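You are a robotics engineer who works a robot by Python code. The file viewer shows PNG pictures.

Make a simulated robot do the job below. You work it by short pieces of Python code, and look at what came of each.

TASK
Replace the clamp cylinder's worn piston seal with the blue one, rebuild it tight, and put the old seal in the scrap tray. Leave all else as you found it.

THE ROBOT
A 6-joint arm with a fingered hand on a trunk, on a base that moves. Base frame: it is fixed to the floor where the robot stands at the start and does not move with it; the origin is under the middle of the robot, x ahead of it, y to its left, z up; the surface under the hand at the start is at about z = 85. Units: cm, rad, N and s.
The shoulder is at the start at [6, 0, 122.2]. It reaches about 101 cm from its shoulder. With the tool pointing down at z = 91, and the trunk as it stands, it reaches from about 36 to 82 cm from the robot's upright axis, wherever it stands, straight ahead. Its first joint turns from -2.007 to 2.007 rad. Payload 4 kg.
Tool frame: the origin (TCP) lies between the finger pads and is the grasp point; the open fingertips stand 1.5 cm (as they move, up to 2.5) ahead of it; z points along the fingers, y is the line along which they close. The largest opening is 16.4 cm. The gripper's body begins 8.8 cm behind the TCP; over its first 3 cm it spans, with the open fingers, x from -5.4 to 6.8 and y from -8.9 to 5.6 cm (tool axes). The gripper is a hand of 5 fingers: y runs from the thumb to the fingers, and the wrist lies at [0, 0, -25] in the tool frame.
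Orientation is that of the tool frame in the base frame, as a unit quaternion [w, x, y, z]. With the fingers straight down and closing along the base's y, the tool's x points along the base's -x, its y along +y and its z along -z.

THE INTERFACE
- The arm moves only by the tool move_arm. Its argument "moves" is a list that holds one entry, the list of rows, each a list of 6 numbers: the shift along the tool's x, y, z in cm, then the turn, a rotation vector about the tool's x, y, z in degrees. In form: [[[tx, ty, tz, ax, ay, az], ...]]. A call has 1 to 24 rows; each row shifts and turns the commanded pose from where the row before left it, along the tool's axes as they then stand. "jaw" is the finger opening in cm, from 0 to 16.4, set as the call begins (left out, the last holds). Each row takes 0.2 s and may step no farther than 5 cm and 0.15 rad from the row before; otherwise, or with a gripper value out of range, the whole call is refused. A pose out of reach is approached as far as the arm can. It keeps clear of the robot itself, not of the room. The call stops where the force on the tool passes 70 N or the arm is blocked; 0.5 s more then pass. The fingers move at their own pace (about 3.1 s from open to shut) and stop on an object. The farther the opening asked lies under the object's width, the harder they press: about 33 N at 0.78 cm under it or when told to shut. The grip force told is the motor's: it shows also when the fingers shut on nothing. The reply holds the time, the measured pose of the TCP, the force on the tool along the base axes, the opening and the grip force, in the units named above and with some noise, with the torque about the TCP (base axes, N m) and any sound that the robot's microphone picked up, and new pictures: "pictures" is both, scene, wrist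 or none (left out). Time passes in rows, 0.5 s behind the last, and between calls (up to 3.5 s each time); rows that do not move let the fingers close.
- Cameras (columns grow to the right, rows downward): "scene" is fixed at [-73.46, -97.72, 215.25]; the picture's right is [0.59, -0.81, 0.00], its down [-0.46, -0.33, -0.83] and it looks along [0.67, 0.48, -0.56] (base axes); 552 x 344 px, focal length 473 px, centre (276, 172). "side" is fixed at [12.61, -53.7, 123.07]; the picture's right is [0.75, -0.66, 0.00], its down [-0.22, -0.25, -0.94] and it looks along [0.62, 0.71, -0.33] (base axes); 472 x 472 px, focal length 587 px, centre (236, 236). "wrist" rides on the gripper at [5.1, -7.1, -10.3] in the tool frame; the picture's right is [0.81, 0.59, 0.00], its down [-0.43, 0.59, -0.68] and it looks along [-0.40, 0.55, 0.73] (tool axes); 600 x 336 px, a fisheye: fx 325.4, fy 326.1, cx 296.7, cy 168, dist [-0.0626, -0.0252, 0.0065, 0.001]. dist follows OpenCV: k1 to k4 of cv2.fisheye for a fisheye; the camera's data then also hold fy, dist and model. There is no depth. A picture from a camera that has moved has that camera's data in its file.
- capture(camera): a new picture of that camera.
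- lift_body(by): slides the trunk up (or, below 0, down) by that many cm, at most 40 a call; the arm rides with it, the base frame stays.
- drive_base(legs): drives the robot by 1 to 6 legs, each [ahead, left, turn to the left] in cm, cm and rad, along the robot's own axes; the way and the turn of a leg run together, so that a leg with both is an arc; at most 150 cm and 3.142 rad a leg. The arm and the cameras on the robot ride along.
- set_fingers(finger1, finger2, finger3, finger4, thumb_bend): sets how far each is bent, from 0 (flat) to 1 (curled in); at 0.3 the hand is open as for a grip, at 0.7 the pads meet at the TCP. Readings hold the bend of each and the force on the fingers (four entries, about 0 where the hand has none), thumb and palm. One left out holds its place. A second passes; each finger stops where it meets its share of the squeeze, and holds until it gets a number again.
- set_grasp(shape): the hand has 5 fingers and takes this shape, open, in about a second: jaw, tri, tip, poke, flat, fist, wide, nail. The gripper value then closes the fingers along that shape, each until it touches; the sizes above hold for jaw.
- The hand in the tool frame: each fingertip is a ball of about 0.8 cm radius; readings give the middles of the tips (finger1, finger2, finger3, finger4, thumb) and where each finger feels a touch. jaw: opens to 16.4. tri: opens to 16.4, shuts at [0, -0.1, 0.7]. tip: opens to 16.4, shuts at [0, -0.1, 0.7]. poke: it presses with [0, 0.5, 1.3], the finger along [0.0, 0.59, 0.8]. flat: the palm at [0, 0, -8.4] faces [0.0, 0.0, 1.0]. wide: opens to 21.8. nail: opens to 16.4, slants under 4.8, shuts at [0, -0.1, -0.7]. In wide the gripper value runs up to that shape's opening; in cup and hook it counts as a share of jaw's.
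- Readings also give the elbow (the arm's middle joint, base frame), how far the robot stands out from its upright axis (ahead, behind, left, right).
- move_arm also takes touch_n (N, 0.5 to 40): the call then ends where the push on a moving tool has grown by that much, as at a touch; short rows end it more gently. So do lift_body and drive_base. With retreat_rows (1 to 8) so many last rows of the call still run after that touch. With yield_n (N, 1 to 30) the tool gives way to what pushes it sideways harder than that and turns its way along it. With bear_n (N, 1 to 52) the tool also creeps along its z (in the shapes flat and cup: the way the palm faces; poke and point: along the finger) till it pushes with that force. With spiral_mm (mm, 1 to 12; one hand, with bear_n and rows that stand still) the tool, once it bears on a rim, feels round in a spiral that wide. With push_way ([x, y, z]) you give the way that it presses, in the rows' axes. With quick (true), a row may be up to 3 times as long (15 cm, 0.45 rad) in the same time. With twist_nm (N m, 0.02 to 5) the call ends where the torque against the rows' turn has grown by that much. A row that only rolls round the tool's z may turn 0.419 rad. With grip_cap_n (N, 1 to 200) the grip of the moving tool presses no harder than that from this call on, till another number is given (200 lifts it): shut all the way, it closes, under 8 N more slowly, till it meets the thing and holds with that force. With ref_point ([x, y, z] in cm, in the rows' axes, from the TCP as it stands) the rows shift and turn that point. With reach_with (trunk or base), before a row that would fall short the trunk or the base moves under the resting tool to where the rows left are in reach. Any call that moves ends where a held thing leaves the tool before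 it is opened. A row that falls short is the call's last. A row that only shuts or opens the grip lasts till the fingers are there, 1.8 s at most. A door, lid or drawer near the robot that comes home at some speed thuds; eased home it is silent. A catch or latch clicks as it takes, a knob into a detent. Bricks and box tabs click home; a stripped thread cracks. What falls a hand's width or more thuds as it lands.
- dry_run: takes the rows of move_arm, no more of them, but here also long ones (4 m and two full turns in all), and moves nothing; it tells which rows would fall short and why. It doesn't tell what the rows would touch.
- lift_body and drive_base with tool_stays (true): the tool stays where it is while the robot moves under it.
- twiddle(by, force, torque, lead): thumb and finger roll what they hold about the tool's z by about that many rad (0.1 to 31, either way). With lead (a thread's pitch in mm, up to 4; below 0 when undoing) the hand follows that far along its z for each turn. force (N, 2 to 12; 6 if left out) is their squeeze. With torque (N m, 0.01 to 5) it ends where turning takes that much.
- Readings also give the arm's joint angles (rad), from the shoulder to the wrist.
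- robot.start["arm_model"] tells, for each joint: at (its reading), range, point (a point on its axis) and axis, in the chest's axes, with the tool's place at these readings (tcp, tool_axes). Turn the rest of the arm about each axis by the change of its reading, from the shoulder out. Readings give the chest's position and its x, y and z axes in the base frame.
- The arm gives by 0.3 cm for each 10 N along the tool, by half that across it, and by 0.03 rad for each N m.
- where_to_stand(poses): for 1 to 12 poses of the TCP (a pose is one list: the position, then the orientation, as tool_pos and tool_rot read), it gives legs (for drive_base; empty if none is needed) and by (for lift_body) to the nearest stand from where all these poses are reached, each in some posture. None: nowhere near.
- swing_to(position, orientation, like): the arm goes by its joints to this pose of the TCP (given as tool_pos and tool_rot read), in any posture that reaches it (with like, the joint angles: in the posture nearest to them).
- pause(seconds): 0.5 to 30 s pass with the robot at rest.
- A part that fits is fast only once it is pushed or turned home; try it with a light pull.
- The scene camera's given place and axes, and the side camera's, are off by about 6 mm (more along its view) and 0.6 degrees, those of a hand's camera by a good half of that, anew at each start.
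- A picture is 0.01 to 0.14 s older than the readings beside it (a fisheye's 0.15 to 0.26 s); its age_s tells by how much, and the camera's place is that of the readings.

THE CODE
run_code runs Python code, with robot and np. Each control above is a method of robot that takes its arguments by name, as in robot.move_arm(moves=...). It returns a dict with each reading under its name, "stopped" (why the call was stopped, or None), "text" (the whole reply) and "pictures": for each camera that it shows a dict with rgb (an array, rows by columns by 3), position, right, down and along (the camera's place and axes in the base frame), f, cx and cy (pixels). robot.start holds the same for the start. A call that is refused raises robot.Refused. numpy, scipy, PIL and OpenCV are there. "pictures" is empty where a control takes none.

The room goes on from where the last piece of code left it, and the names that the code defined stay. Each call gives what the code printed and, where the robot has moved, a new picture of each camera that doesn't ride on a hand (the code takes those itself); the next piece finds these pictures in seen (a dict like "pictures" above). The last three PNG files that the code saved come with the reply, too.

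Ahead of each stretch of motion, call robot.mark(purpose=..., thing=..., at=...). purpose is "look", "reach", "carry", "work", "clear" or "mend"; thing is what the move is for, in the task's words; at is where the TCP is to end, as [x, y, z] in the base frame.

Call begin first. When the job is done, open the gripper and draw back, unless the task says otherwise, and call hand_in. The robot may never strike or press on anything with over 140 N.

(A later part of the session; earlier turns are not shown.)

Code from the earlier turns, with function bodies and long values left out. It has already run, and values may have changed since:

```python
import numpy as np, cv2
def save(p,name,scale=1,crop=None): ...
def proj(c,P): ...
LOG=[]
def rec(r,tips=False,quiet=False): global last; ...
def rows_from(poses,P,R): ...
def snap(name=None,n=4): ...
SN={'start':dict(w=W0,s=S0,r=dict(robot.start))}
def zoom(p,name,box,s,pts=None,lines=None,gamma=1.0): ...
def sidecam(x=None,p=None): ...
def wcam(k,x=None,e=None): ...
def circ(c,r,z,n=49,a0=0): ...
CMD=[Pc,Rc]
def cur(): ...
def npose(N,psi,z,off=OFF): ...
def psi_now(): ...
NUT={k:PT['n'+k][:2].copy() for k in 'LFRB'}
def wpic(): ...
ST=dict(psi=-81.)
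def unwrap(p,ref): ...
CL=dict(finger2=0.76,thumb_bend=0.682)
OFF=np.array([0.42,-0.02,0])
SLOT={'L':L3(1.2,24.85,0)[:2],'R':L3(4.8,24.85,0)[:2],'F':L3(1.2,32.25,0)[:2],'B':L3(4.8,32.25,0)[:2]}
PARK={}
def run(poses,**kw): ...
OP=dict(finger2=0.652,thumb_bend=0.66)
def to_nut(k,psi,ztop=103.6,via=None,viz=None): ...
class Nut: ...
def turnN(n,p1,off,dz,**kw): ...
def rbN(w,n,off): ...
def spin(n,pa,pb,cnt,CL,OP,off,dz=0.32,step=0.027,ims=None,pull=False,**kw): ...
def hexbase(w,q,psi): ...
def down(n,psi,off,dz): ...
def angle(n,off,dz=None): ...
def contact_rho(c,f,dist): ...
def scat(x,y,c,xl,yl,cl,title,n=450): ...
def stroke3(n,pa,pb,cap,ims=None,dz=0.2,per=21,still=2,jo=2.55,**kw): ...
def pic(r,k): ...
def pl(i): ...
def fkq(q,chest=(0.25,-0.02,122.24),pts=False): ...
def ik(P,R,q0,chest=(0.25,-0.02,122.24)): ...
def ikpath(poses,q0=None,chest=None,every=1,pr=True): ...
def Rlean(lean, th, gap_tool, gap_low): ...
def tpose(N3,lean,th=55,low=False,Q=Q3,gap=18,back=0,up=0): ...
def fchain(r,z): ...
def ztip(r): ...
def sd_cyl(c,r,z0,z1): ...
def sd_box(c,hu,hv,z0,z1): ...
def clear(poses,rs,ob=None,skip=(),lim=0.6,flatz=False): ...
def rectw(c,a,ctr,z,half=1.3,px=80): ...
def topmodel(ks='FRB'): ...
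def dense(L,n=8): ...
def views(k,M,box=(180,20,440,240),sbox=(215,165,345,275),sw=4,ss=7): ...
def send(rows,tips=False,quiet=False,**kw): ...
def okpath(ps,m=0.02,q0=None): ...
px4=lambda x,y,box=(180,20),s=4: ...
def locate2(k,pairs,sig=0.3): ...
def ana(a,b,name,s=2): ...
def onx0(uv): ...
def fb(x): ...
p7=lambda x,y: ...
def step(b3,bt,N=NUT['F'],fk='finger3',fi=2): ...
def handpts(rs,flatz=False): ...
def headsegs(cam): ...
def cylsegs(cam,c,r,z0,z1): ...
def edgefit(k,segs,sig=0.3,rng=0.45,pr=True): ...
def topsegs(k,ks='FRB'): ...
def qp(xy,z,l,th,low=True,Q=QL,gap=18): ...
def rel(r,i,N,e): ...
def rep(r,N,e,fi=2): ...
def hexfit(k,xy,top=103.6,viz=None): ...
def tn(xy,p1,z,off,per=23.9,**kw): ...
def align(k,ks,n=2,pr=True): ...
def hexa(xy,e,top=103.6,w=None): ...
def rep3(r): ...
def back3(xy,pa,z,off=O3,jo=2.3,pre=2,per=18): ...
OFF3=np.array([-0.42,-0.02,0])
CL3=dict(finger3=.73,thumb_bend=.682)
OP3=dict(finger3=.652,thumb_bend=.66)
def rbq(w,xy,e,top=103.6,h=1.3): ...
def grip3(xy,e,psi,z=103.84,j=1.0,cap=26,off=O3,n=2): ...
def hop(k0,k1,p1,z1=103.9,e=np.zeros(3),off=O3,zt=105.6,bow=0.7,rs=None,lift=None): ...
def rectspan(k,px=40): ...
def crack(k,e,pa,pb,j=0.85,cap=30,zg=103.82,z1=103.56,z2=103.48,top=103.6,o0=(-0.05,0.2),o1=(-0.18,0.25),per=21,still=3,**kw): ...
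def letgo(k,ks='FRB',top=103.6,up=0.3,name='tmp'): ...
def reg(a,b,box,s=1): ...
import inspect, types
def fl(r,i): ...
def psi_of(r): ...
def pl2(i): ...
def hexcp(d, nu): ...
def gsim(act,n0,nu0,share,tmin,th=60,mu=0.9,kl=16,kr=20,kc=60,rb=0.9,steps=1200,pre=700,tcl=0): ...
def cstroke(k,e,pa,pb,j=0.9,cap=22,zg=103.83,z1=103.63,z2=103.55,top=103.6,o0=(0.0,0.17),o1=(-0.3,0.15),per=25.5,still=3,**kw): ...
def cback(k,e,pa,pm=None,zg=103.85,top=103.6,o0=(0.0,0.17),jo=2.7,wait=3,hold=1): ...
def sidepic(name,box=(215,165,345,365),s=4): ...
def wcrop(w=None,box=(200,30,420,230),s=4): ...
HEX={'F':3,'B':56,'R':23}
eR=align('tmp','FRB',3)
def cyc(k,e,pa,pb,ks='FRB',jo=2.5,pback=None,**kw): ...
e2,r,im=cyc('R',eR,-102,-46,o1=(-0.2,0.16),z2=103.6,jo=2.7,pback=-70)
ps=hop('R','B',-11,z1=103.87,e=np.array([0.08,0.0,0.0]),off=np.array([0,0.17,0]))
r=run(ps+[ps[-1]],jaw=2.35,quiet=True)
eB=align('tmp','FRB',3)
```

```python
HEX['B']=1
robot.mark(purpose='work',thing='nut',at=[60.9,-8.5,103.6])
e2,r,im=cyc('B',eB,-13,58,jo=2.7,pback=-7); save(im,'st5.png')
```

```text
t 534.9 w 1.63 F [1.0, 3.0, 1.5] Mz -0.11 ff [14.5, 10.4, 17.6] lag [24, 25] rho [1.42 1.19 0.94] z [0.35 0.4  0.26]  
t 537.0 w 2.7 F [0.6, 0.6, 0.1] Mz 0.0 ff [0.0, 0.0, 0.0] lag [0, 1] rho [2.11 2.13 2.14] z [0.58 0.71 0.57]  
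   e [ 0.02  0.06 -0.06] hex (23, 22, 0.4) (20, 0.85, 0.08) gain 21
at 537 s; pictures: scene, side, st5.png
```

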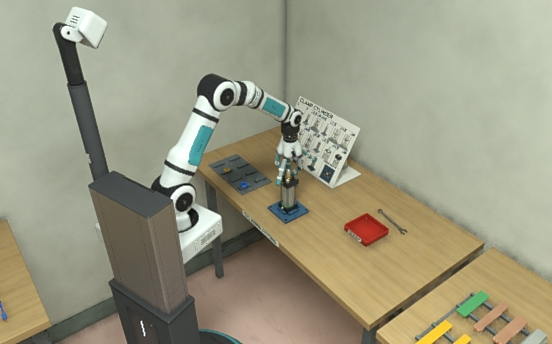

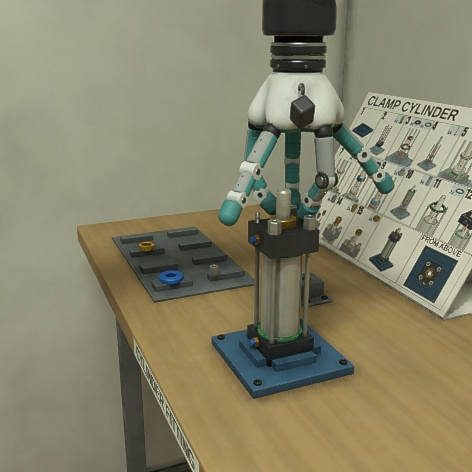

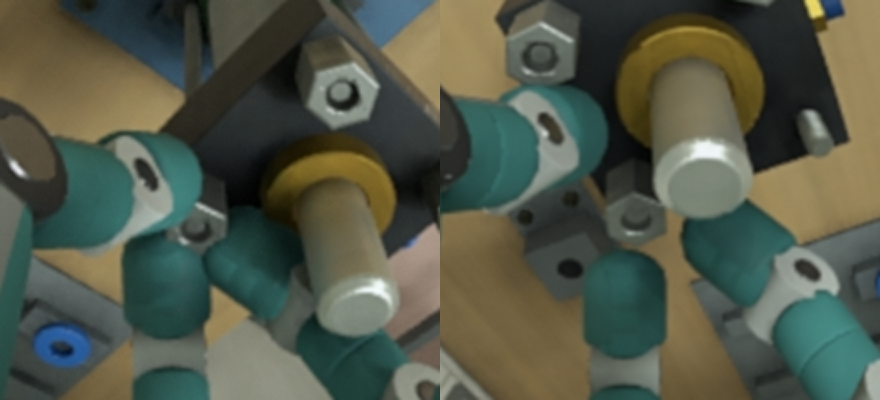

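```python
e2,r,im=cyc('B',eB,-12,59,jo=2.7,pback=-7); save(im,'st5.png')
```

```text
t 538.9 w 1.65 F [1.4, 2.4, 2.2] Mz -0.05 ff [14.8, 9.2, 14.1] lag [3, 16] rho [1.35 0.88 0.92] z [0.48 0.27 0.3 ]  
t 541.0 w 2.7 F [0.3, 1.5, 0.0] Mz -0.03 ff [0.1, 0.8, 0.0] lag [3, 7] rho [1.79 1.34 1.46] z [0.54 0.29 0.28]  
   e [-0.01  0.18 -0.01] hex (44, 49, 0.45) (44, 0.82, 0.07) gain 27
at 541 s; pictures: scene, side, st5.png
```

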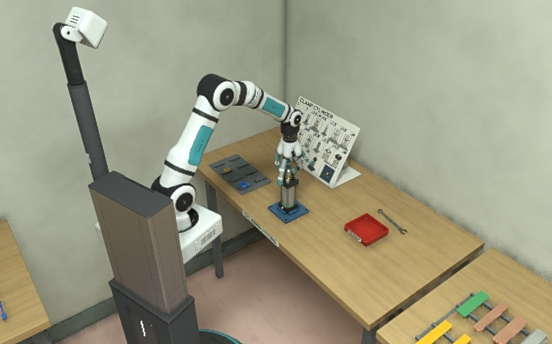

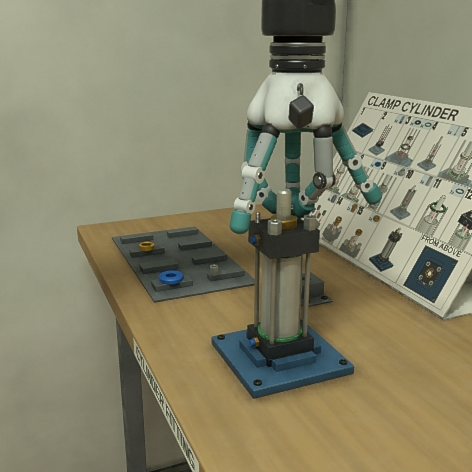

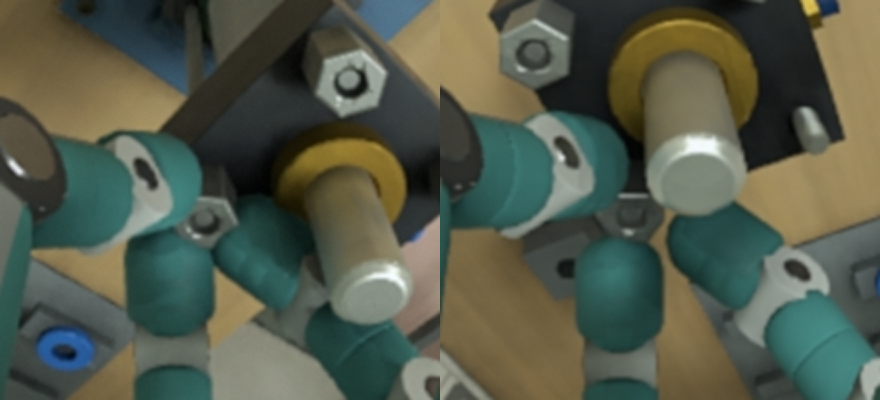

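```python
r=send([[0]*6]*2,jaw=3.05,quiet=True); rep3(r); print(r['bend'])
if min(np.hypot(*np.array(r['fingertips'])[[1,2,4],:2].T))>1.8:
    e2=align('tmp','FRB',3,pr=False); print(e2.round(2),hexa(NUT['B'],e2),hexfit('tmp',np.array(NUT['B'])))
    e2,r,im=cyc('B',eB,-12,52,jo=2.9,pback=-3,still=4,o1=(-0.25,0.16)); save(im,'st5.png')
```

```text
t 542.1 w 2.95 F [-1.0, -0.9, -0.4] Mz 0.0 ff [0.0, 0.0, 0.1] lag [0, 0] rho [2.34 2.32 2.27] z [0.71 0.62 0.69]  
[0.0, 0.63, 0.63, 0.08, 0.63]
[-0.04  0.17 -0.06] (47, 46, 0.43, array([ 0.13, -0.06])) (44, 0.82, 0.11)
t 544.2 w 1.41 F [-0.4, 3.2, 3.7] Mz -0.08 ff [14.3, 7.8, 13.1] lag [11, 5] rho [1.3  1.05 1.15] z [0.63 0.41 0.4 ]  
t 546.1 w 2.95 F [-1.0, 0.4, 0.9] Mz 0.02 ff [0.1, 0.1, 0.0] lag [1, 0] rho [2.25 2.1  2.22] z [0.73 0.6  0.62]  
   e [ 0.15 -0.14  0.53] hex (24, 25, 0.47) (44, 0.63, 0.03) gain 36
at 546 s; pictures: scene, side, st5.png
```

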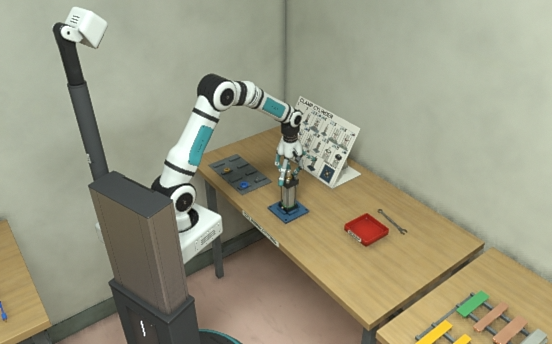

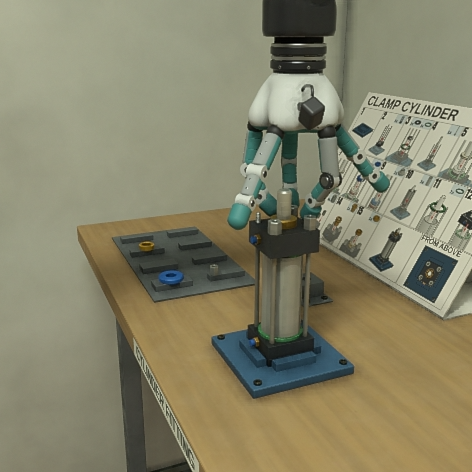

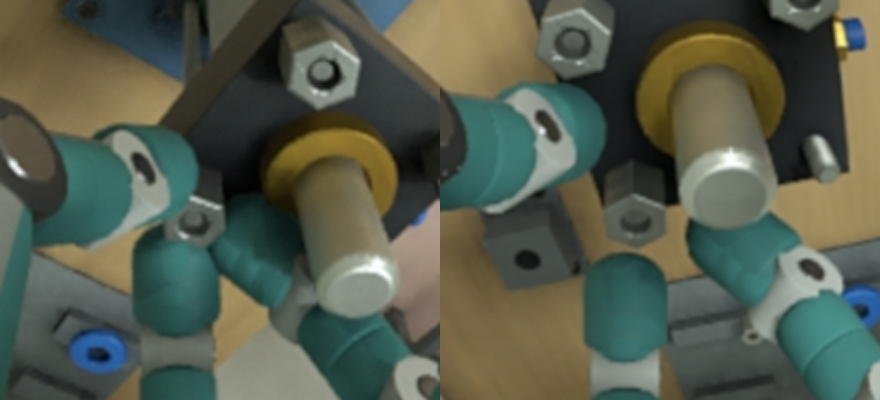

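```python
eB=np.array([-0.02,0.08,-0.06])
e2,r,im=cyc('B',eB,-11,37,jo=2.9,pback=15,still=4,o1=(-0.12,0.16),z2=103.62,cap=18); save(im,'st5.png')
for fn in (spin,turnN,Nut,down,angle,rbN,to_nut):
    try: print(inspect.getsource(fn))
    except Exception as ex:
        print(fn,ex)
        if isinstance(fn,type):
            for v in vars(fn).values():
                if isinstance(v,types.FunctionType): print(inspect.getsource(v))
print(CL,OP,OFF,CL3,OP3,OFF3,SLOT,PARK)
```

```text
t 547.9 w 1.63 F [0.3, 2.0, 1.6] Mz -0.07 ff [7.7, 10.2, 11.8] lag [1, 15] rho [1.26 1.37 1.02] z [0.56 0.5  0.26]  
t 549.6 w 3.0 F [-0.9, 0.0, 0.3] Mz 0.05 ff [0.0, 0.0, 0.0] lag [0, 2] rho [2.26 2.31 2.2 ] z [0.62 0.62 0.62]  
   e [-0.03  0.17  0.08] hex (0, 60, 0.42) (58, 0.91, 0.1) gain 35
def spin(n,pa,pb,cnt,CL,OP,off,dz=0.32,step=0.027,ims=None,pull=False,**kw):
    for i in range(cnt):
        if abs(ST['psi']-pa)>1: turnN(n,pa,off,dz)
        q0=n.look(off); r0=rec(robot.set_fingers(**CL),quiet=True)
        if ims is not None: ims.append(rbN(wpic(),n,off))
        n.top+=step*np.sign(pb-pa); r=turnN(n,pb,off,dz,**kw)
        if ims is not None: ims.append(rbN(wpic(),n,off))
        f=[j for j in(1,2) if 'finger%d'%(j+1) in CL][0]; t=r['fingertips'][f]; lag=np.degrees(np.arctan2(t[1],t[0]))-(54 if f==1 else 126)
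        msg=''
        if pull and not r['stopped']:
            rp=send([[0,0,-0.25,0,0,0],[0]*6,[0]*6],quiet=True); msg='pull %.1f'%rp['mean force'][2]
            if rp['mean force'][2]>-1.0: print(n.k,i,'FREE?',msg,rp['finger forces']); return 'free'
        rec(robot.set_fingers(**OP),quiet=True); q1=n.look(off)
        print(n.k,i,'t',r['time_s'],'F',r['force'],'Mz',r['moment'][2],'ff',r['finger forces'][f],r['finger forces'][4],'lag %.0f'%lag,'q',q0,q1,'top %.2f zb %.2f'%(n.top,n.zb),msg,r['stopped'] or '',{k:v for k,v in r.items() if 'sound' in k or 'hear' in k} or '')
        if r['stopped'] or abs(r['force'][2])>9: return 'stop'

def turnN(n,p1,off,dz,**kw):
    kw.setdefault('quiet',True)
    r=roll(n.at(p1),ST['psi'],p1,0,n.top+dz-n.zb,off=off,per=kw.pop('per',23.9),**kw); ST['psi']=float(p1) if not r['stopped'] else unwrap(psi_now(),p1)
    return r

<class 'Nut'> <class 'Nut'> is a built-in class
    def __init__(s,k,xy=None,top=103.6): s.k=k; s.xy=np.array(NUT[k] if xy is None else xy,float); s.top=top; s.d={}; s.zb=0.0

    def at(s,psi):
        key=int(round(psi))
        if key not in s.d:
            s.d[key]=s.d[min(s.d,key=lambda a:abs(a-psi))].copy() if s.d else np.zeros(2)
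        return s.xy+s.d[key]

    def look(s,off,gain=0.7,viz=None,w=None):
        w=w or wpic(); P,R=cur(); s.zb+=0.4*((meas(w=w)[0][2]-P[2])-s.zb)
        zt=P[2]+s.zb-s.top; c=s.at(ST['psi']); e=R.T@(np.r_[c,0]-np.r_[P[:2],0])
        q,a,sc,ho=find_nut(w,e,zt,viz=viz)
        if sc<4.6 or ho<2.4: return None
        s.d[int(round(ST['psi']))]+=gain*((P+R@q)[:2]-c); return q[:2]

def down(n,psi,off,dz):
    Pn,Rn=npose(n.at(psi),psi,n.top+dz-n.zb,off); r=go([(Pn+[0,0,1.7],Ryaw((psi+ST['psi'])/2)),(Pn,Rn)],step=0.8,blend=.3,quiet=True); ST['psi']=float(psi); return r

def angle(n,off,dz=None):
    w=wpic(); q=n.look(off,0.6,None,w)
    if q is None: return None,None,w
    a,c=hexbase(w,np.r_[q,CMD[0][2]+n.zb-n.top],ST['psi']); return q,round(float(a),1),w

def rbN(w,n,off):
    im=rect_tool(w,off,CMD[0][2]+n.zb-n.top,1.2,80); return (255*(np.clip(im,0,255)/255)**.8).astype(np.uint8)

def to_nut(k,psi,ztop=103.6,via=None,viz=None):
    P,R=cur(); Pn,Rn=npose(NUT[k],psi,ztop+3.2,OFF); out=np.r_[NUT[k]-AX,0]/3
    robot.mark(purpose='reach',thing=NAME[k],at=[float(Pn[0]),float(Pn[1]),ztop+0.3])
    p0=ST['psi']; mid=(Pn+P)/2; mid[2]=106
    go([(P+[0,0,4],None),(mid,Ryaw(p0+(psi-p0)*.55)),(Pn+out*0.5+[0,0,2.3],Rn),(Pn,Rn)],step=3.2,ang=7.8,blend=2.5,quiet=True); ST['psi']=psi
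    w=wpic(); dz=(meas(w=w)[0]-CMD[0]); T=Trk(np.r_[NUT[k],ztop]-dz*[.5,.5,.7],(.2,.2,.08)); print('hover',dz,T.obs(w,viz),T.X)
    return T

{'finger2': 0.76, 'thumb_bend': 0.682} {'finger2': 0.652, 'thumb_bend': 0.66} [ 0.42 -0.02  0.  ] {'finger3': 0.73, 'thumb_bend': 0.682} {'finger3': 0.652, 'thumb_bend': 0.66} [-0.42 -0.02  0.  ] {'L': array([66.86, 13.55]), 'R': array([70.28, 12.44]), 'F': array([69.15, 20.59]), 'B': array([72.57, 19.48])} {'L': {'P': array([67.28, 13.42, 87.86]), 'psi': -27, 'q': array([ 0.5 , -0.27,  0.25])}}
at 550 s; pictures: scene, side, st5.png
```

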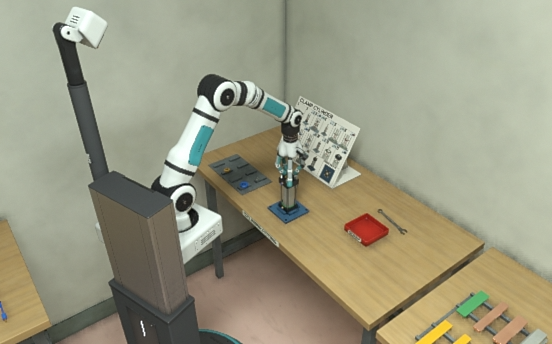

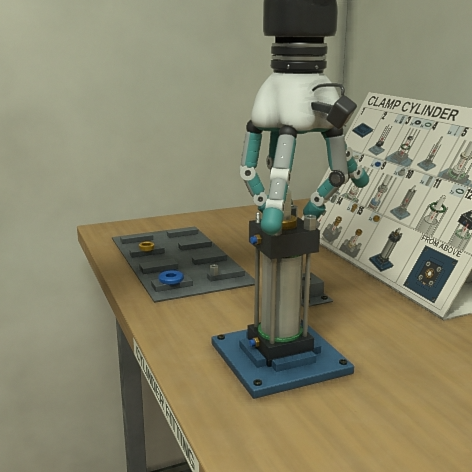

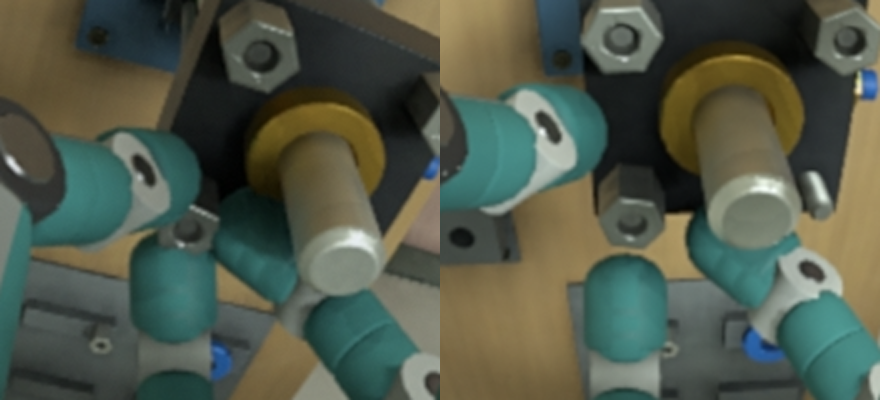

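```python
for i in range(118,151): pl2(i)
```

```text
118 175 P 57.24 -7.32 104.26 ps -29 F -0 1 0 Mz -0.02 g 0 (1.84 -0.01 0.58|0) (11.33 0.00 -0.84|0) (1.76 0.00 0.75|0)
119 176 P 56.66 -7.41 104.00 ps -129 F -1 -1 -1 Mz -0.02 g 0 (1.84 -0.01 0.58|0) (11.33 0.00 -0.84|0) (1.76 0.00 0.75|0)
120 177 P 56.63 -7.37 104.01 ps -129 F -1 1 -0 Mz 0.00 g 7 (1.43 0.19 0.57|6) (11.33 0.00 -0.84|0) (1.17 -0.06 0.76|7)
121 178 P 57.13 -7.37 104.20 ps -29 F 1 -2 -0 Mz 0.01 g 6 (1.42 0.53 0.62|6) (11.33 0.00 -0.84|0) (1.08 -0.01 0.59|7)
122 180 P 57.20 -7.38 104.10 ps -29 F -0 1 0 Mz -0.01 g 0 (1.76 -0.03 0.60|0) (11.33 0.00 -0.84|0) (1.91 -0.02 0.62|0)
123 181 P 56.53 -7.40 104.13 ps -129 F 0 0 -0 Mz -0.02 g 0 (1.76 -0.03 0.60|0) (11.33 0.00 -0.84|0) (1.79 0.01 0.67|0)
124 182 P 56.58 -7.36 104.13 ps -129 F 1 1 -0 Mz -0.03 g 5 (1.38 0.23 0.58|5) (11.33 0.00 -0.84|0) (1.20 -0.06 0.58|5)
125 184 P 57.18 -7.31 104.11 ps -29 F -0 2 0 Mz -0.02 g 6 (1.33 0.28 0.57|6) (11.33 0.00 -0.84|0) (1.20 -0.06 0.58|5)
126 185 P 57.21 -7.31 104.16 ps -29 F -0 1 0 Mz -0.02 g 0 (1.83 0.03 0.75|0) (11.33 0.00 -0.84|0) (1.77 0.07 0.68|0)
127 186 P 56.51 -7.44 104.14 ps -129 F -1 1 -0 Mz 0.01 g 0 (1.77 0.13 0.73|0) (11.33 0.00 -0.84|0) (1.77 0.07 0.68|0)
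128 187 P 56.54 -7.36 104.03 ps -129 F 1 1 -0 Mz 0.01 g 6 (1.43 0.05 0.54|6) (11.33 0.00 -0.84|0) (1.17 -0.01 0.58|5)
129 189 P 57.14 -7.34 104.13 ps -29 F 0 1 -0 Mz 0.02 g 6 (1.35 0.25 0.58|6) (11.33 0.00 -0.84|0) (1.07 -0.01 0.59|6)
130 190 P 57.15 -7.37 104.14 ps -29 F -1 0 0 Mz 0.02 g 0 (1.84 -0.01 0.56|0) (11.33 0.00 -0.84|0) (1.80 0.03 0.55|0)
131 192 P 56.47 -7.37 104.25 ps -129 F 0 0 0 Mz -0.02 g 0 (1.84 -0.01 0.56|0) (11.33 0.00 -0.84|0) (1.94 0.04 0.66|0)
132 193 P 56.62 -7.39 104.34 ps -129 F 2 1 -0 Mz 0.02 g 6 (1.43 0.21 0.56|6) (11.33 0.00 -0.84|0) (1.15 0.01 0.71|6)
133 194 P 57.09 -7.28 104.19 ps -29 F -0 0 0 Mz 0.01 g 6 (1.43 0.21 0.56|6) (11.33 0.00 -0.84|0) (1.10 -0.01 0.72|6)
134 195 P 57.10 -7.28 104.20 ps -29 F 0 0 -0 Mz -0.01 g 0 (1.88 -0.05 0.69|0) (11.33 0.00 -0.84|0) (1.92 -0.03 0.62|0)
135 197 P 56.42 -7.50 104.04 ps -131 F -0 0 -0 Mz -0.03 g 0 (1.88 -0.05 0.69|0) (11.33 0.00 -0.84|0) (1.79 0.02 0.54|0)
136 198 P 56.48 -7.53 104.06 ps -131 F 2 0 -0 Mz -0.05 g 6 (1.28 0.05 0.61|8) (11.33 0.00 -0.84|0) (1.19 -0.01 0.46|6)
137 199 P 57.14 -7.24 104.18 ps -27 F 0 1 -0 Mz 0.01 g 6 (1.20 0.05 0.50|6) (11.33 0.00 -0.84|0) (1.04 0.07 0.38|5)
138 200 P 57.17 -7.20 104.22 ps -27 F -1 0 -0 Mz 0.02 g 0 (1.82 0.03 0.66|0) (11.33 0.00 -0.84|0) (1.81 0.00 0.63|0)
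139 202 P 56.51 -7.52 104.20 ps -131 F 0 -1 -0 Mz 0.01 g 0 (1.75 0.06 0.53|0) (11.33 0.00 -0.84|0) (1.81 0.00 0.63|0)
140 203 P 56.54 -7.47 104.21 ps -131 F 1 1 1 Mz 0.05 g 6 (1.47 0.18 0.53|7) (11.33 0.00 -0.84|0) (1.12 -0.01 0.61|7)
141 205 P 57.21 -7.29 104.23 ps -27 F -0 -0 -0 Mz 0.02 g 7 (1.47 0.18 0.53|6) (11.33 0.00 -0.84|0) (1.09 0.01 0.49|6)
142 206 P 57.20 -7.30 104.26 ps -27 F 1 0 -0 Mz -0.02 g 0 (1.99 0.05 0.64|0) (11.33 0.00 -0.84|0) (1.83 0.03 0.56|0)
143 207 P 56.30 -7.40 104.23 ps -131 F -0 -0 0 Mz 0.00 g 0 (1.89 0.00 0.72|0) (11.33 0.00 -0.84|0) (1.75 -0.01 0.67|0)
144 208 P 56.37 -7.61 104.10 ps -131 F 1 -1 0 Mz -0.04 g 7 (1.27 0.21 0.63|9) (11.33 0.00 -0.84|0) (1.18 0.05 0.60|7)
145 210 P 57.24 -7.30 104.14 ps -27 F 2 1 -0 Mz 0.01 g 8 (1.30 0.08 0.43|8) (11.33 0.00 -0.84|0) (1.12 -0.03 0.48|7)
146 211 P 57.25 -7.29 104.52 ps -27 F 1 -0 0 Mz 0.03 g 8 (1.30 0.08 0.43|8) (11.33 0.00 -0.84|0) (1.12 -0.03 0.48|7)
147 214 P 67.22 13.40 89.05 ps -27 F 0 -1 0 Mz -0.04 g 8 (1.27 0.08 0.57|8) (11.33 0.00 -0.84|0) (1.17 -0.01 0.58|8)
148 215 P 67.37 13.18 88.51 ps -27 F 0 -0 0 Mz 0.00 g 8 (1.27 0.08 0.57|8) (11.33 0.00 -0.84|0) (1.17 -0.01 0.58|8)
149 217 P 67.34 13.33 87.84 ps -27 F 0 -1 0 Mz -0.01 g 8 (1.27 0.08 0.57|8) (11.33 0.00 -0.84|0) (1.17 -0.01 0.58|8)
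150 218 P 67.34 13.34 87.81 ps -27 F 1 1 -0 Mz 0.00 g 0 (1.81 -0.03 0.68|0) (11.33 0.00 -0.84|0) (1.80 -0.03 0.59|0)
at 550 s; pictures: none, as the robot has not moved
```

```python
robot.mark(purpose='work',thing='nut',at=[60.9,-8.5,104.0])
nB=Nut('B',np.array(NUT['B'])-np.array([-0.02,0.12]),top=103.64); nB.zb=0.0
turnN(nB,-6,OFF3,0.34,grip_cap_n=20)
r=rec(robot.set_fingers(finger1=.05,finger2=.1,finger4=.05,**OP3),quiet=True); print(r['fingertips'],r['force'])
r=rec(robot.pause(seconds=0.8),quiet=True); print(r['fingertips'],r['force'])
print(angle(nB,OFF3)[:2])
ims=[]
if np.hypot(*r['fingertips'][1][:2])>7.5:
    for i in range(2):
        res=spin(nB,-6,68,1,CL3,OP3,OFF3,dz=0.3,step=0.02,ims=ims); print(angle(nB,OFF3)[:2]); pl2(len(LOG)-3); pl2(len(LOG)-2)
        if res: break
    save(np.hstack(ims),'st6.png')
```

```text
[[11.59, -3.83, -1.36], [3.8, 5.17, 1.18], [-1.03, 1.57, 0.65], [-11.07, -3.65, -0.98], [-0.02, -1.56, 0.71]] [-1.2, -1.0, -0.9]
[[11.87, -3.81, -1.7], [5.66, 7.82, 0.33], [-1.03, 1.57, 0.65], [-11.07, -3.65, -0.98], [-0.02, -1.56, 0.71]] [-0.2, 0.0, -0.2]
(array([-0.27, -0.14]), 1.5)
B 0 t 555.1 F [2.2, 0.9, 0.2] Mz -0.01 ff 4.5 4.0 lag 4 q [-0.25 -0.14] [-0.54 -0.27] top 103.66 zb 0.01   
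(array([-0.58, -0.27]), 10.2)
350 554 P 60.68 -8.62 103.93 ps -6 F 1 0 0 Mz 0.00 g 4 (11.42 0.14 -0.94|0) (1.41 0.00 0.86|5) (1.18 0.00 0.73|4)
351 555 P 60.74 -8.89 104.12 ps 68 F 2 1 0 Mz -0.01 g 4 (11.42 0.14 -0.94|0) (1.42 0.09 0.85|4) (1.18 0.00 0.73|4)
B 0 t 560.3 F [-2.3, 1.8, 0.2] Mz 0.0 ff 4.2 1.8 lag -5 q [-0.52  0.01] [-0.44 -0.09] top 103.68 zb 0.02   
(array([-0.46, -0.1 ]), 16.7)
354 559 P 60.50 -8.46 103.97 ps -6 F 2 2 1 Mz 0.00 g 2 (11.42 0.14 -0.94|0) (1.21 -0.05 0.78|2) (1.46 0.01 0.44|1)
355 560 P 60.87 -8.88 104.05 ps 68 F -2 2 0 Mz 0.00 g 3 (11.42 0.14 -0.94|0) (1.16 -0.10 0.77|4) (1.05 0.02 0.47|2)
at 561 s; pictures: scene, side, st6.png
```

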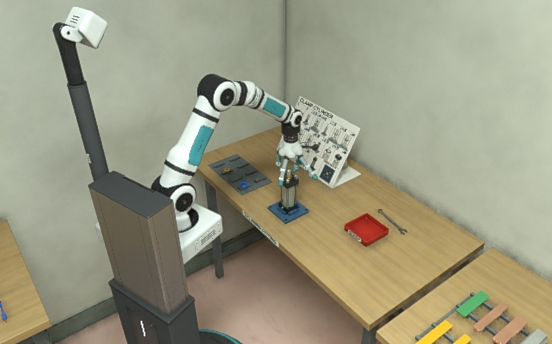

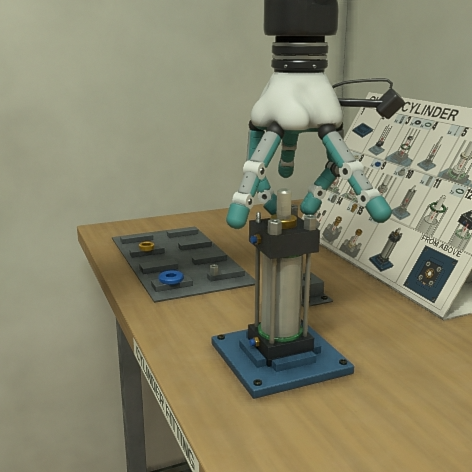

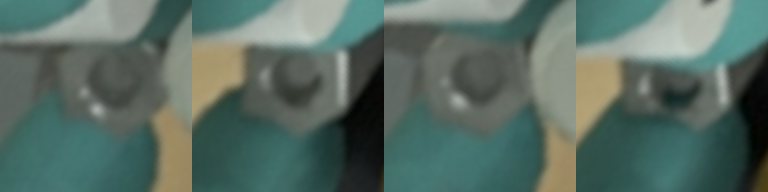

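```python
RS3=[11.9,11.4,1.85,11.5,1.7]
ps=hop('B','R',-95,z1=103.97,e=np.array([0.08,-0.08,0.0]),off=OFF3,zt=105.7,bow=0.8)
print(len(ps)); m=clear(ps,RS3,skip=('nL',))
```

```text
21
{'rod': (0.42, 'T.3', 20), 'gland': (-0.25, 'T.3', 20), 'head': (0.18, 'T.3', 20), 'nF': (0.02, 'T.2', 20), 'nR': (0.17, '3.3', 20), 'nB': (0.05, '3.3', 0)}
at 561 s; pictures: none, as the robot has not moved
```

```python
robot.mark(purpose='reach',thing='nut',at=[59.6,-12.5,104.0])
r=run(ps+[ps[-1]],quiet=True); ST['psi']=-95.; print(r['force'],r['finger forces'])
nR=Nut('R',np.array(NUT['R'])-np.array([0.08,-0.08]),top=103.64)
print(angle(nR,OFF3)[:2],nR.zb)
robot.mark(purpose='work',thing='nut',at=[59.6,-12.5,104.3])
CL3b=dict(finger3=.745,thumb_bend=.684); ims=[]
turnN(nR,-95.01,OFF3,0.3) if False else None
for i in range(2):
    res=spin(nR,-95,3,1,CL3b,OP3,OFF3,dz=0.3,step=0.026,ims=ims); print(angle(nR,OFF3)[:2]); pl2(len(LOG)-3); pl2(len(LOG)-2)
    if res: break
save(np.hstack(ims),'st6.png')
```

```text
[0.4, -0.3, 0.4] [0.0, 0.0, 0.2, 0.1, 0.3, 0.0]
(array([-0.32, -0.17]), 9.0) -0.0007430434572142986
R 0 t 569.3 F [2.1, -4.1, 3.4] Mz -0.03 ff 6.7 6.8 lag -5 q [-0.31 -0.16] [-0.52 -0.22] top 103.67 zb 0.04   
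(array([-0.54, -0.18]), 22.3)
358 567 P 59.60 -12.06 103.85 ps -95 F 1 -2 1 Mz -0.01 g 4 (11.42 0.14 -0.94|0) (1.52 0.01 0.85|4) (1.22 0.00 0.55|2)
359 569 P 58.90 -12.54 104.06 ps 3 F 2 -4 3 Mz -0.03 g 7 (11.42 0.14 -0.94|0) (1.50 -0.14 0.77|7) (1.12 0.08 0.70|7)
R 0 t 574.8 F [2.0, -2.3, 0.3] Mz -0.03 ff 4.6 5.4 lag -3 q [-0.49  0.01] [-0.45 -0.32] top 103.69 zb -0.03   
(array([-0.44, -0.33]), 5.5)
362 573 P 59.48 -11.97 103.87 ps -95 F 2 -2 1 Mz -0.05 g 4 (11.42 0.14 -0.94|0) (1.37 -0.03 0.76|5) (1.41 -0.09 0.43|2)
363 575 P 59.13 -12.55 104.13 ps 3 F 2 -2 0 Mz -0.03 g 5 (11.42 0.14 -0.94|0) (1.28 -0.06 0.73|5) (1.02 0.02 0.72|5)
at 576 s; pictures: scene, side, st6.png
```

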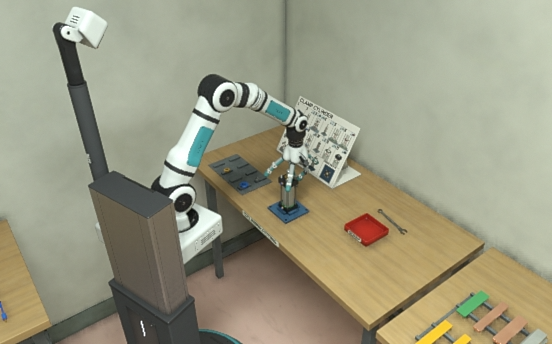

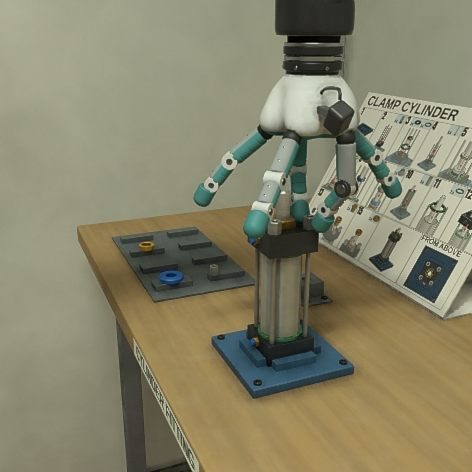

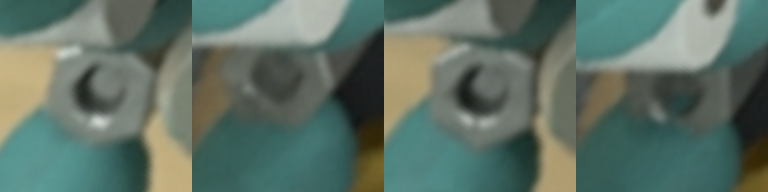

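```python
def qroll(n,p1,off,dz,hold=0,per=25.4,up=0.0,**kw):
    P,R=cur(); p0=ST['psi']; c0=P+R@off; c1=np.r_[n.at(p1),n.top+dz-n.zb+up]; k=max(1,int(np.ceil(abs(p1-p0)/per)))
    ps=[npose(c0+(c1-c0)*(i+1)/k,p0+(p1-p0)*(i+1)/k,(c0+(c1-c0)*(i+1)/k)[2],off) for i in range(k)]
    r=send(rows_from(ps,P,R)+[[0]*6]*hold,quiet=True,quick=True,**kw); ST['psi']=float(p1) if not r['stopped'] else unwrap(psi_now(),p1); return r
def spin2(n,pa,pb,cnt,CL,OP,off,dz=0.3,step=0.026,ims=None,pull=False,topmax=104.03):
    f=[j for j in(1,2) if 'finger%d'%(j+1) in CL][0]
    for i in range(cnt):
        if abs(ST['psi']-pa)>1: qroll(n,pa,off,dz)
        w=wpic(); q0=n.look(off,0.5,None,w); a0=None if q0 is None else round(float(hexbase(w,np.r_[q0,CMD[0][2]+n.zb-n.top],ST['psi'])[0]))
        r0=rec(robot.set_fingers(**CL),quiet=True)
        n.top=min(topmax,max(103.6,n.top+step*np.sign(pb-pa))); r=qroll(n,pb,off,dz); n.cnt=getattr(n,'cnt',0)+1
        if ims is not None: ims.append(rbN(wpic(),n,off))
        t=r['fingertips'][f]; lag=np.degrees(np.arctan2(t[1],t[0]))-(54 if f==1 else 126); msg=''
        if pull and not r['stopped']:
            rp=send([[0,0,-0.28,0,0,0],[0]*6,[0]*6],quiet=True); msg='pull %.1f'%rp['mean force'][2]
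            if rp['mean force'][2]>-1.0: print(n.k,n.cnt,'FREE?',msg,rp['finger forces'],'F',r['force']); return 'free'
        rec(robot.set_fingers(**OP),quiet=True); q1=n.look(off,0.5)
        print(n.k,n.cnt,'t',r['time_s'],'F0',r0['force'],'F',r['force'],'Mz',r['moment'][2],'ff',r['finger forces'][f],r['finger forces'][4],'lag %.0f'%lag,'hex',a0,'q',None if q0 is None else q0.round(2),None if q1 is None else q1.round(2),'top %.2f'%n.top,msg,r['stopped'] or '',{k:v for x in (r,r0) for k,v in x.items() if 'sound' in k or 'hear' in k} or '')
        if r['stopped'] or abs(r['force'][2])>9 or np.hypot(*r['force'][:2])>5.5: return 'stop'
nR.cnt=2; ims=[]
res=spin2(nR,-95,4,5,CL3b,OP3,OFF3,ims=ims); save(np.hstack(ims),'st6.png')
```

```text
R 3 t 580.2 F0 [1.4, -3.1, 0.1] F [2.3, 1.0, -0.5] Mz 0.0 ff 2.8 1.4 lag 6 hex 3 q [-0.44  0.03] [-0.45  0.03] top 103.72   
R 4 t 586.2 F0 [1.2, -0.6, 1.6] F [1.1, 1.8, -1.0] Mz -0.02 ff 3.6 1.6 lag 2 hex 48 q [-0.44 -0.04] [-0.37 -0.05] top 103.74   
R 5 t 591.4 F0 [2.3, -1.4, 1.6] F [0.1, 0.2, 1.1] Mz 0.0 ff 2.6 2.3 lag -2 hex 5 q [-0.47 -0.09] [-0.37 -0.1 ] top 103.77   
R 6 t 596.3 F0 [1.2, -2.0, 0.1] F [2.1, 0.8, -0.1] Mz 0.05 ff 2.4 0.0 lag 3 hex 4 q [-0.47 -0.02] [-0.45  0.03] top 103.80   
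R 7 t 601.6 F0 [0.9, -1.4, 2.4] F [1.8, -2.1, 1.4] Mz -0.02 ff 4.4 5.6 lag 2 hex 59 q [-0.39 -0.19] [-0.3  -0.15] top 103.82
at 603 s; pictures: scene, side, st6.png
```

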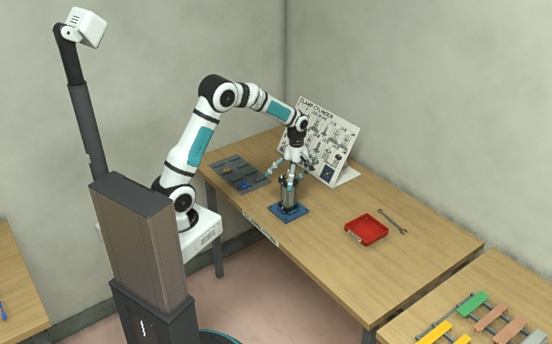

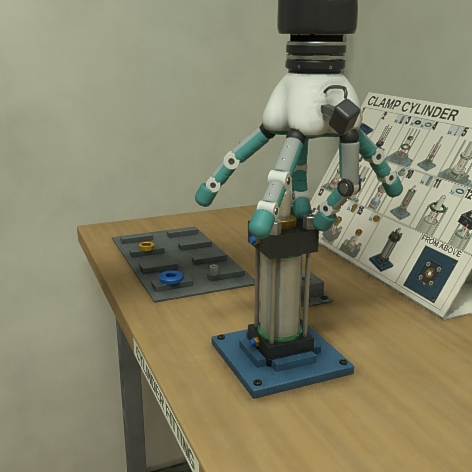

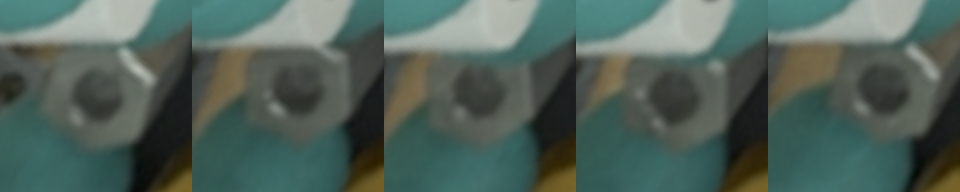

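```python
CL3b=dict(finger3=.745,thumb_bend=.70); ims=[]
res=spin2(nR,-95,4,4,CL3b,OP3,OFF3,ims=ims); save(np.hstack(ims),'st6.png')
print(LOG[-2]['fingertips'][2],LOG[-2]['fingertips'][4])
```

```text
R 8 t 607.0 F0 [-1.6, 0.1, -0.1] F [-1.1, -2.0, 0.0] Mz -0.02 ff 4.1 5.9 lag 4 hex 48 q [-0.39  0.03] [-0.52 -0.07] top 103.85   
R 9 t 612.1 F0 [-0.3, -0.1, 2.2] F [-2.3, -0.2, -0.5] Mz -0.03 ff 5.2 7.2 lag 1 hex 60 q [-0.52  0.01] [-0.45 -0.07] top 103.87   
R 10 t 617.1 F0 [-2.4, 0.1, 1.0] F [0.6, -3.4, 1.2] Mz -0.02 ff 5.3 7.3 lag 1 hex 7 q [-0.37 -0.02] [-0.52  0.03] top 103.90   
R 11 t 622.4 F0 [-1.7, 0.0, 0.9] F [-2.3, -0.8, 0.0] Mz -0.06 ff 3.6 5.5 lag -2 hex 51 q [-0.37  0.06] [-0.42  0.03] top 103.93   
[-1.05, 1.55, 0.9] [0.03, -0.68, 0.55]
at 623 s; pictures: scene, side, st6.png
```

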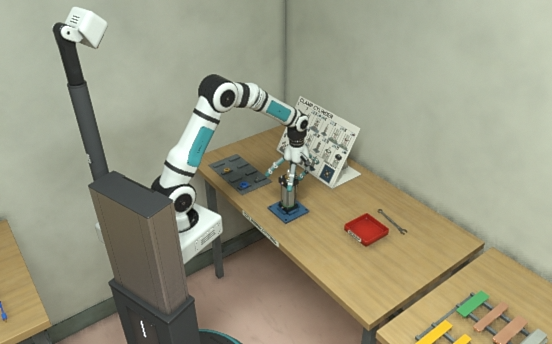

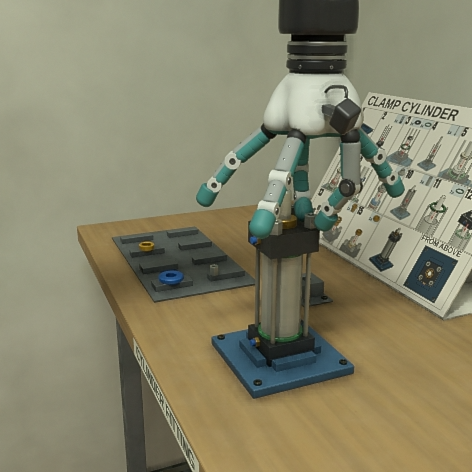

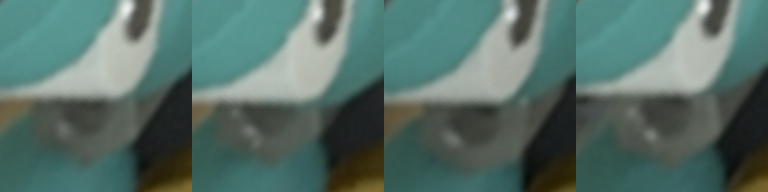

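```python
CL3b=dict(finger3=.755,thumb_bend=.688); ims=[]
res=spin2(nR,-95,4,2,CL3b,OP3,OFF3,ims=ims)
if not res: res=spin2(nR,-95,3,3,CL3b,OP3,OFF3,ims=ims,pull=True)
print(res); save(np.hstack(ims),'st6.png'); pl2(len(LOG)-2); pl2(len(LOG)-1)
```

```text
R 12 t 627.1 F0 [2.1, -1.8, 0.5] F [1.9, -0.2, 0.4] Mz -0.01 ff 2.4 1.9 lag 4 hex 5 q [-0.57 -0.04] [-0.4  -0.02] top 103.95   
R 13 t 632.1 F0 [1.2, -2.2, 0.1] F [0.6, 0.6, -0.3] Mz 0.03 ff 3.5 2.8 lag 1 hex 46 q [-0.37 -0.04] [-0.32 -0.05] top 103.98   
R 14 FREE? pull -0.7 [0.0, 0.0, 1.7, 0.0, 0.8, 0.0] F [1.8, 0.6, 0.4]
free
411 637 P 59.17 -12.72 104.49 ps 3 F 2 1 0 Mz 0.02 g 1 (11.42 0.14 -0.94|0) (1.60 0.20 0.72|2) (1.29 0.03 0.75|1)
412 638 P 59.28 -12.77 104.56 ps 3 F 1 1 -1 Mz -0.02 g 2 (11.42 0.14 -0.94|0) (1.60 0.20 0.72|2) (1.29 0.03 0.75|1)
at 638 s; pictures: scene, side, st6.png
```

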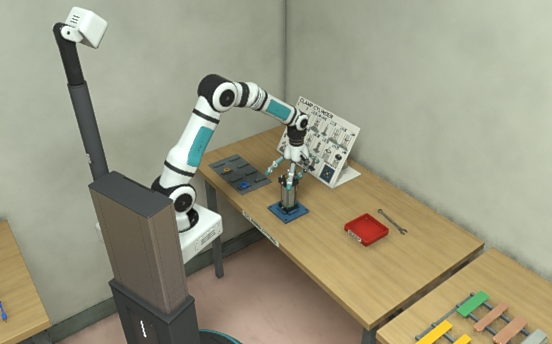

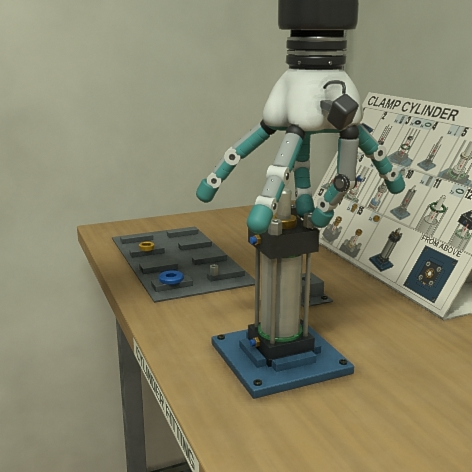

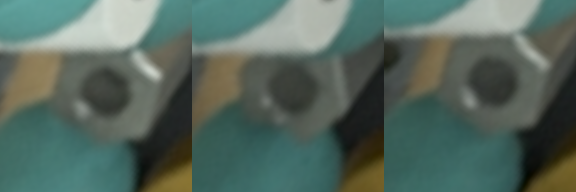

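```python
r=rec(robot.set_fingers(finger3=.76,thumb_bend=.695),quiet=True); pl2(len(LOG)-1)
snap('tmp',4); w=SN['tmp']['w']; P,R=cur()
sc0=sidecam()
M=[circ(np.array(NUT['R']),0.75,z) for z in (102.2,102.6,104.0)]
im1=zoom(SN['tmp']['s'],None,(270,195,340,255),8,lines=[proj(sc0,m) for m in M])
cw=wcam('tmp'); im2=zoom(w,None,(255,105,335,165),8,lines=[proj(cw,m) for m in M])
save(np.hstack([im1,im2]),'st6.png')
```

```text
413 638 P 59.33 -12.68 104.56 ps 3 F -0 -2 0 Mz -0.01 g 7 (11.42 0.14 -0.94|0) (1.62 -0.27 0.75|6) (0.87 0.06 0.63|8)
at 638 s; pictures: scene, side, st6.png
```

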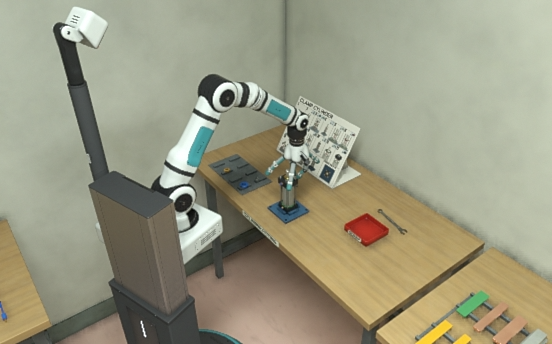

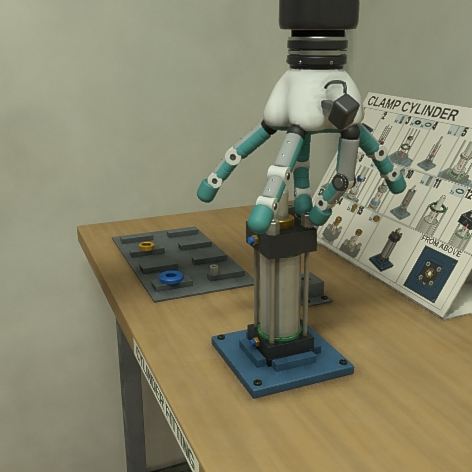

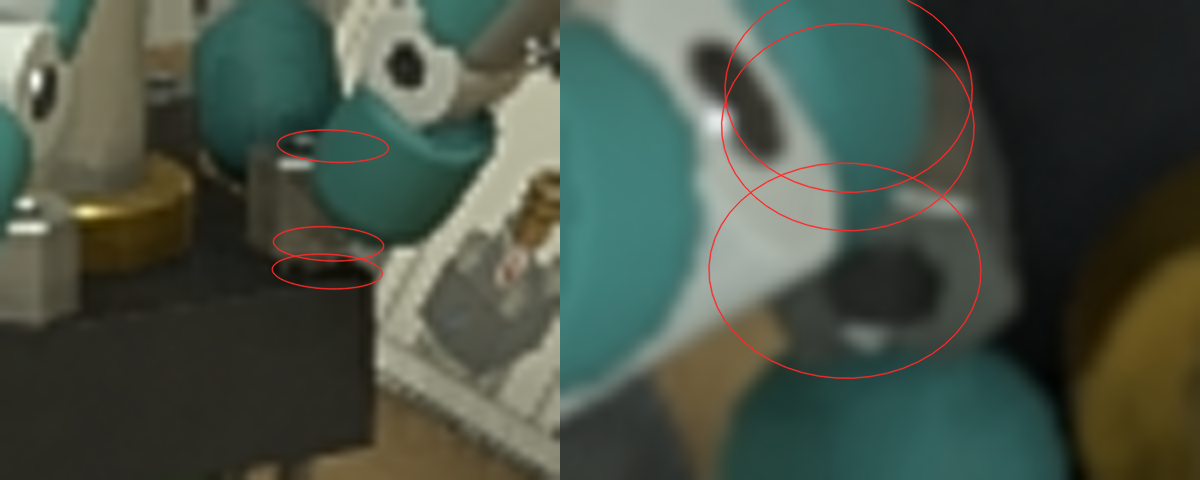

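```python
OFF3b=np.array([-0.40,0.2,0]); CL3b=dict(finger3=.75,thumb_bend=.697); OP3b=dict(finger3=.642,thumb_bend=.665)
rec(robot.set_fingers(**OP3b),quiet=True); ims=[]
res=spin2(nR,-95,2,3,CL3b,OP3b,OFF3b,ims=ims,pull=True,dz=0.22,topmax=104.0)
print(res); save(np.hstack(ims),'st6.png'); pl2(len(LOG)-2); pl2(len(LOG)-1)
```

```text
R 15 t 643.5 F0 [2.2, -2.4, 0.9] F [1.4, 1.1, -0.5] Mz -0.02 ff 3.5 2.1 lag 0 hex 44 q [-0.37  0.3 ] [-0.4   0.17] top 104.00 pull -1.7  
R 16 t 649.4 F0 [0.2, -1.7, 1.3] F [0.9, 0.5, -0.2] Mz -0.01 ff 1.2 0.7 lag 1 hex 59 q [-0.47  0.2 ] [-0.21  0.09] top 104.00  stopped in row 4: the held thing left the tool; the commanded pose is now the measured one 
stop
422 649 P 59.26 -12.66 104.18 ps -16 F 1 0 -0 Mz -0.01 g 1 (11.42 0.14 -0.94|0) (1.76 0.02 0.78|1) (1.05 -0.04 0.72|1)
423 650 P 59.26 -12.69 104.17 ps -16 F -0 0 -0 Mz 0.01 g 0 (11.42 0.14 -0.94|0) (2.05 -0.04 0.74|0) (1.56 -0.02 0.70|0)
at 650 s; pictures: scene, side, st6.png
```

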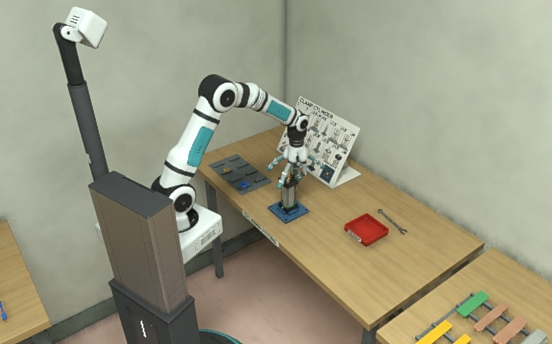

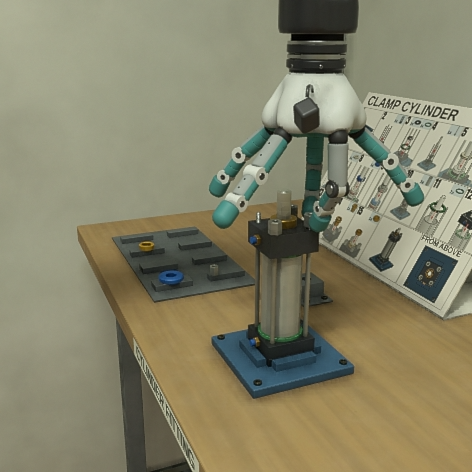

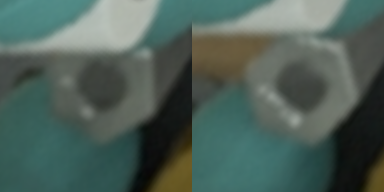

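```python
OFF3b=np.array([-0.40,0.1,0]); CL3b=dict(finger3=.75,thumb_bend=.692); OP3b=dict(finger3=.647,thumb_bend=.663); ims=[]
res=spin2(nR,-85,2,3,CL3b,OP3b,OFF3b,ims=ims,pull=True,dz=0.25,topmax=104.0)
print(res); save(np.hstack(ims),'st6.png'); pl2(len(LOG)-3); pl2(len(LOG)-2); pl2(len(LOG)-1)
```

```text
R 17 FREE? pull -0.3 [0.1, 0.0, 4.9, 0.1, 2.5, 0.0] F [1.4, 2.9, 2.6]
free
425 653 P 59.32 -12.24 104.40 ps -85 F 2 -2 1 Mz -0.02 g 4 (11.42 0.14 -0.94|0) (1.71 -0.03 0.86|5) (1.05 0.03 0.71|3)
426 654 P 59.20 -12.88 104.37 ps 2 F 1 3 3 Mz -0.02 g 4 (11.42 0.14 -0.94|0) (1.68 0.12 0.82|5) (0.94 0.04 0.60|3)
427 655 P 59.09 -12.92 104.32 ps 2 F 2 2 0 Mz -0.02 g 4 (11.42 0.14 -0.94|0) (1.79 0.10 0.80|5) (0.94 0.04 0.60|2)
at 655 s; pictures: scene, side, st6.png
```

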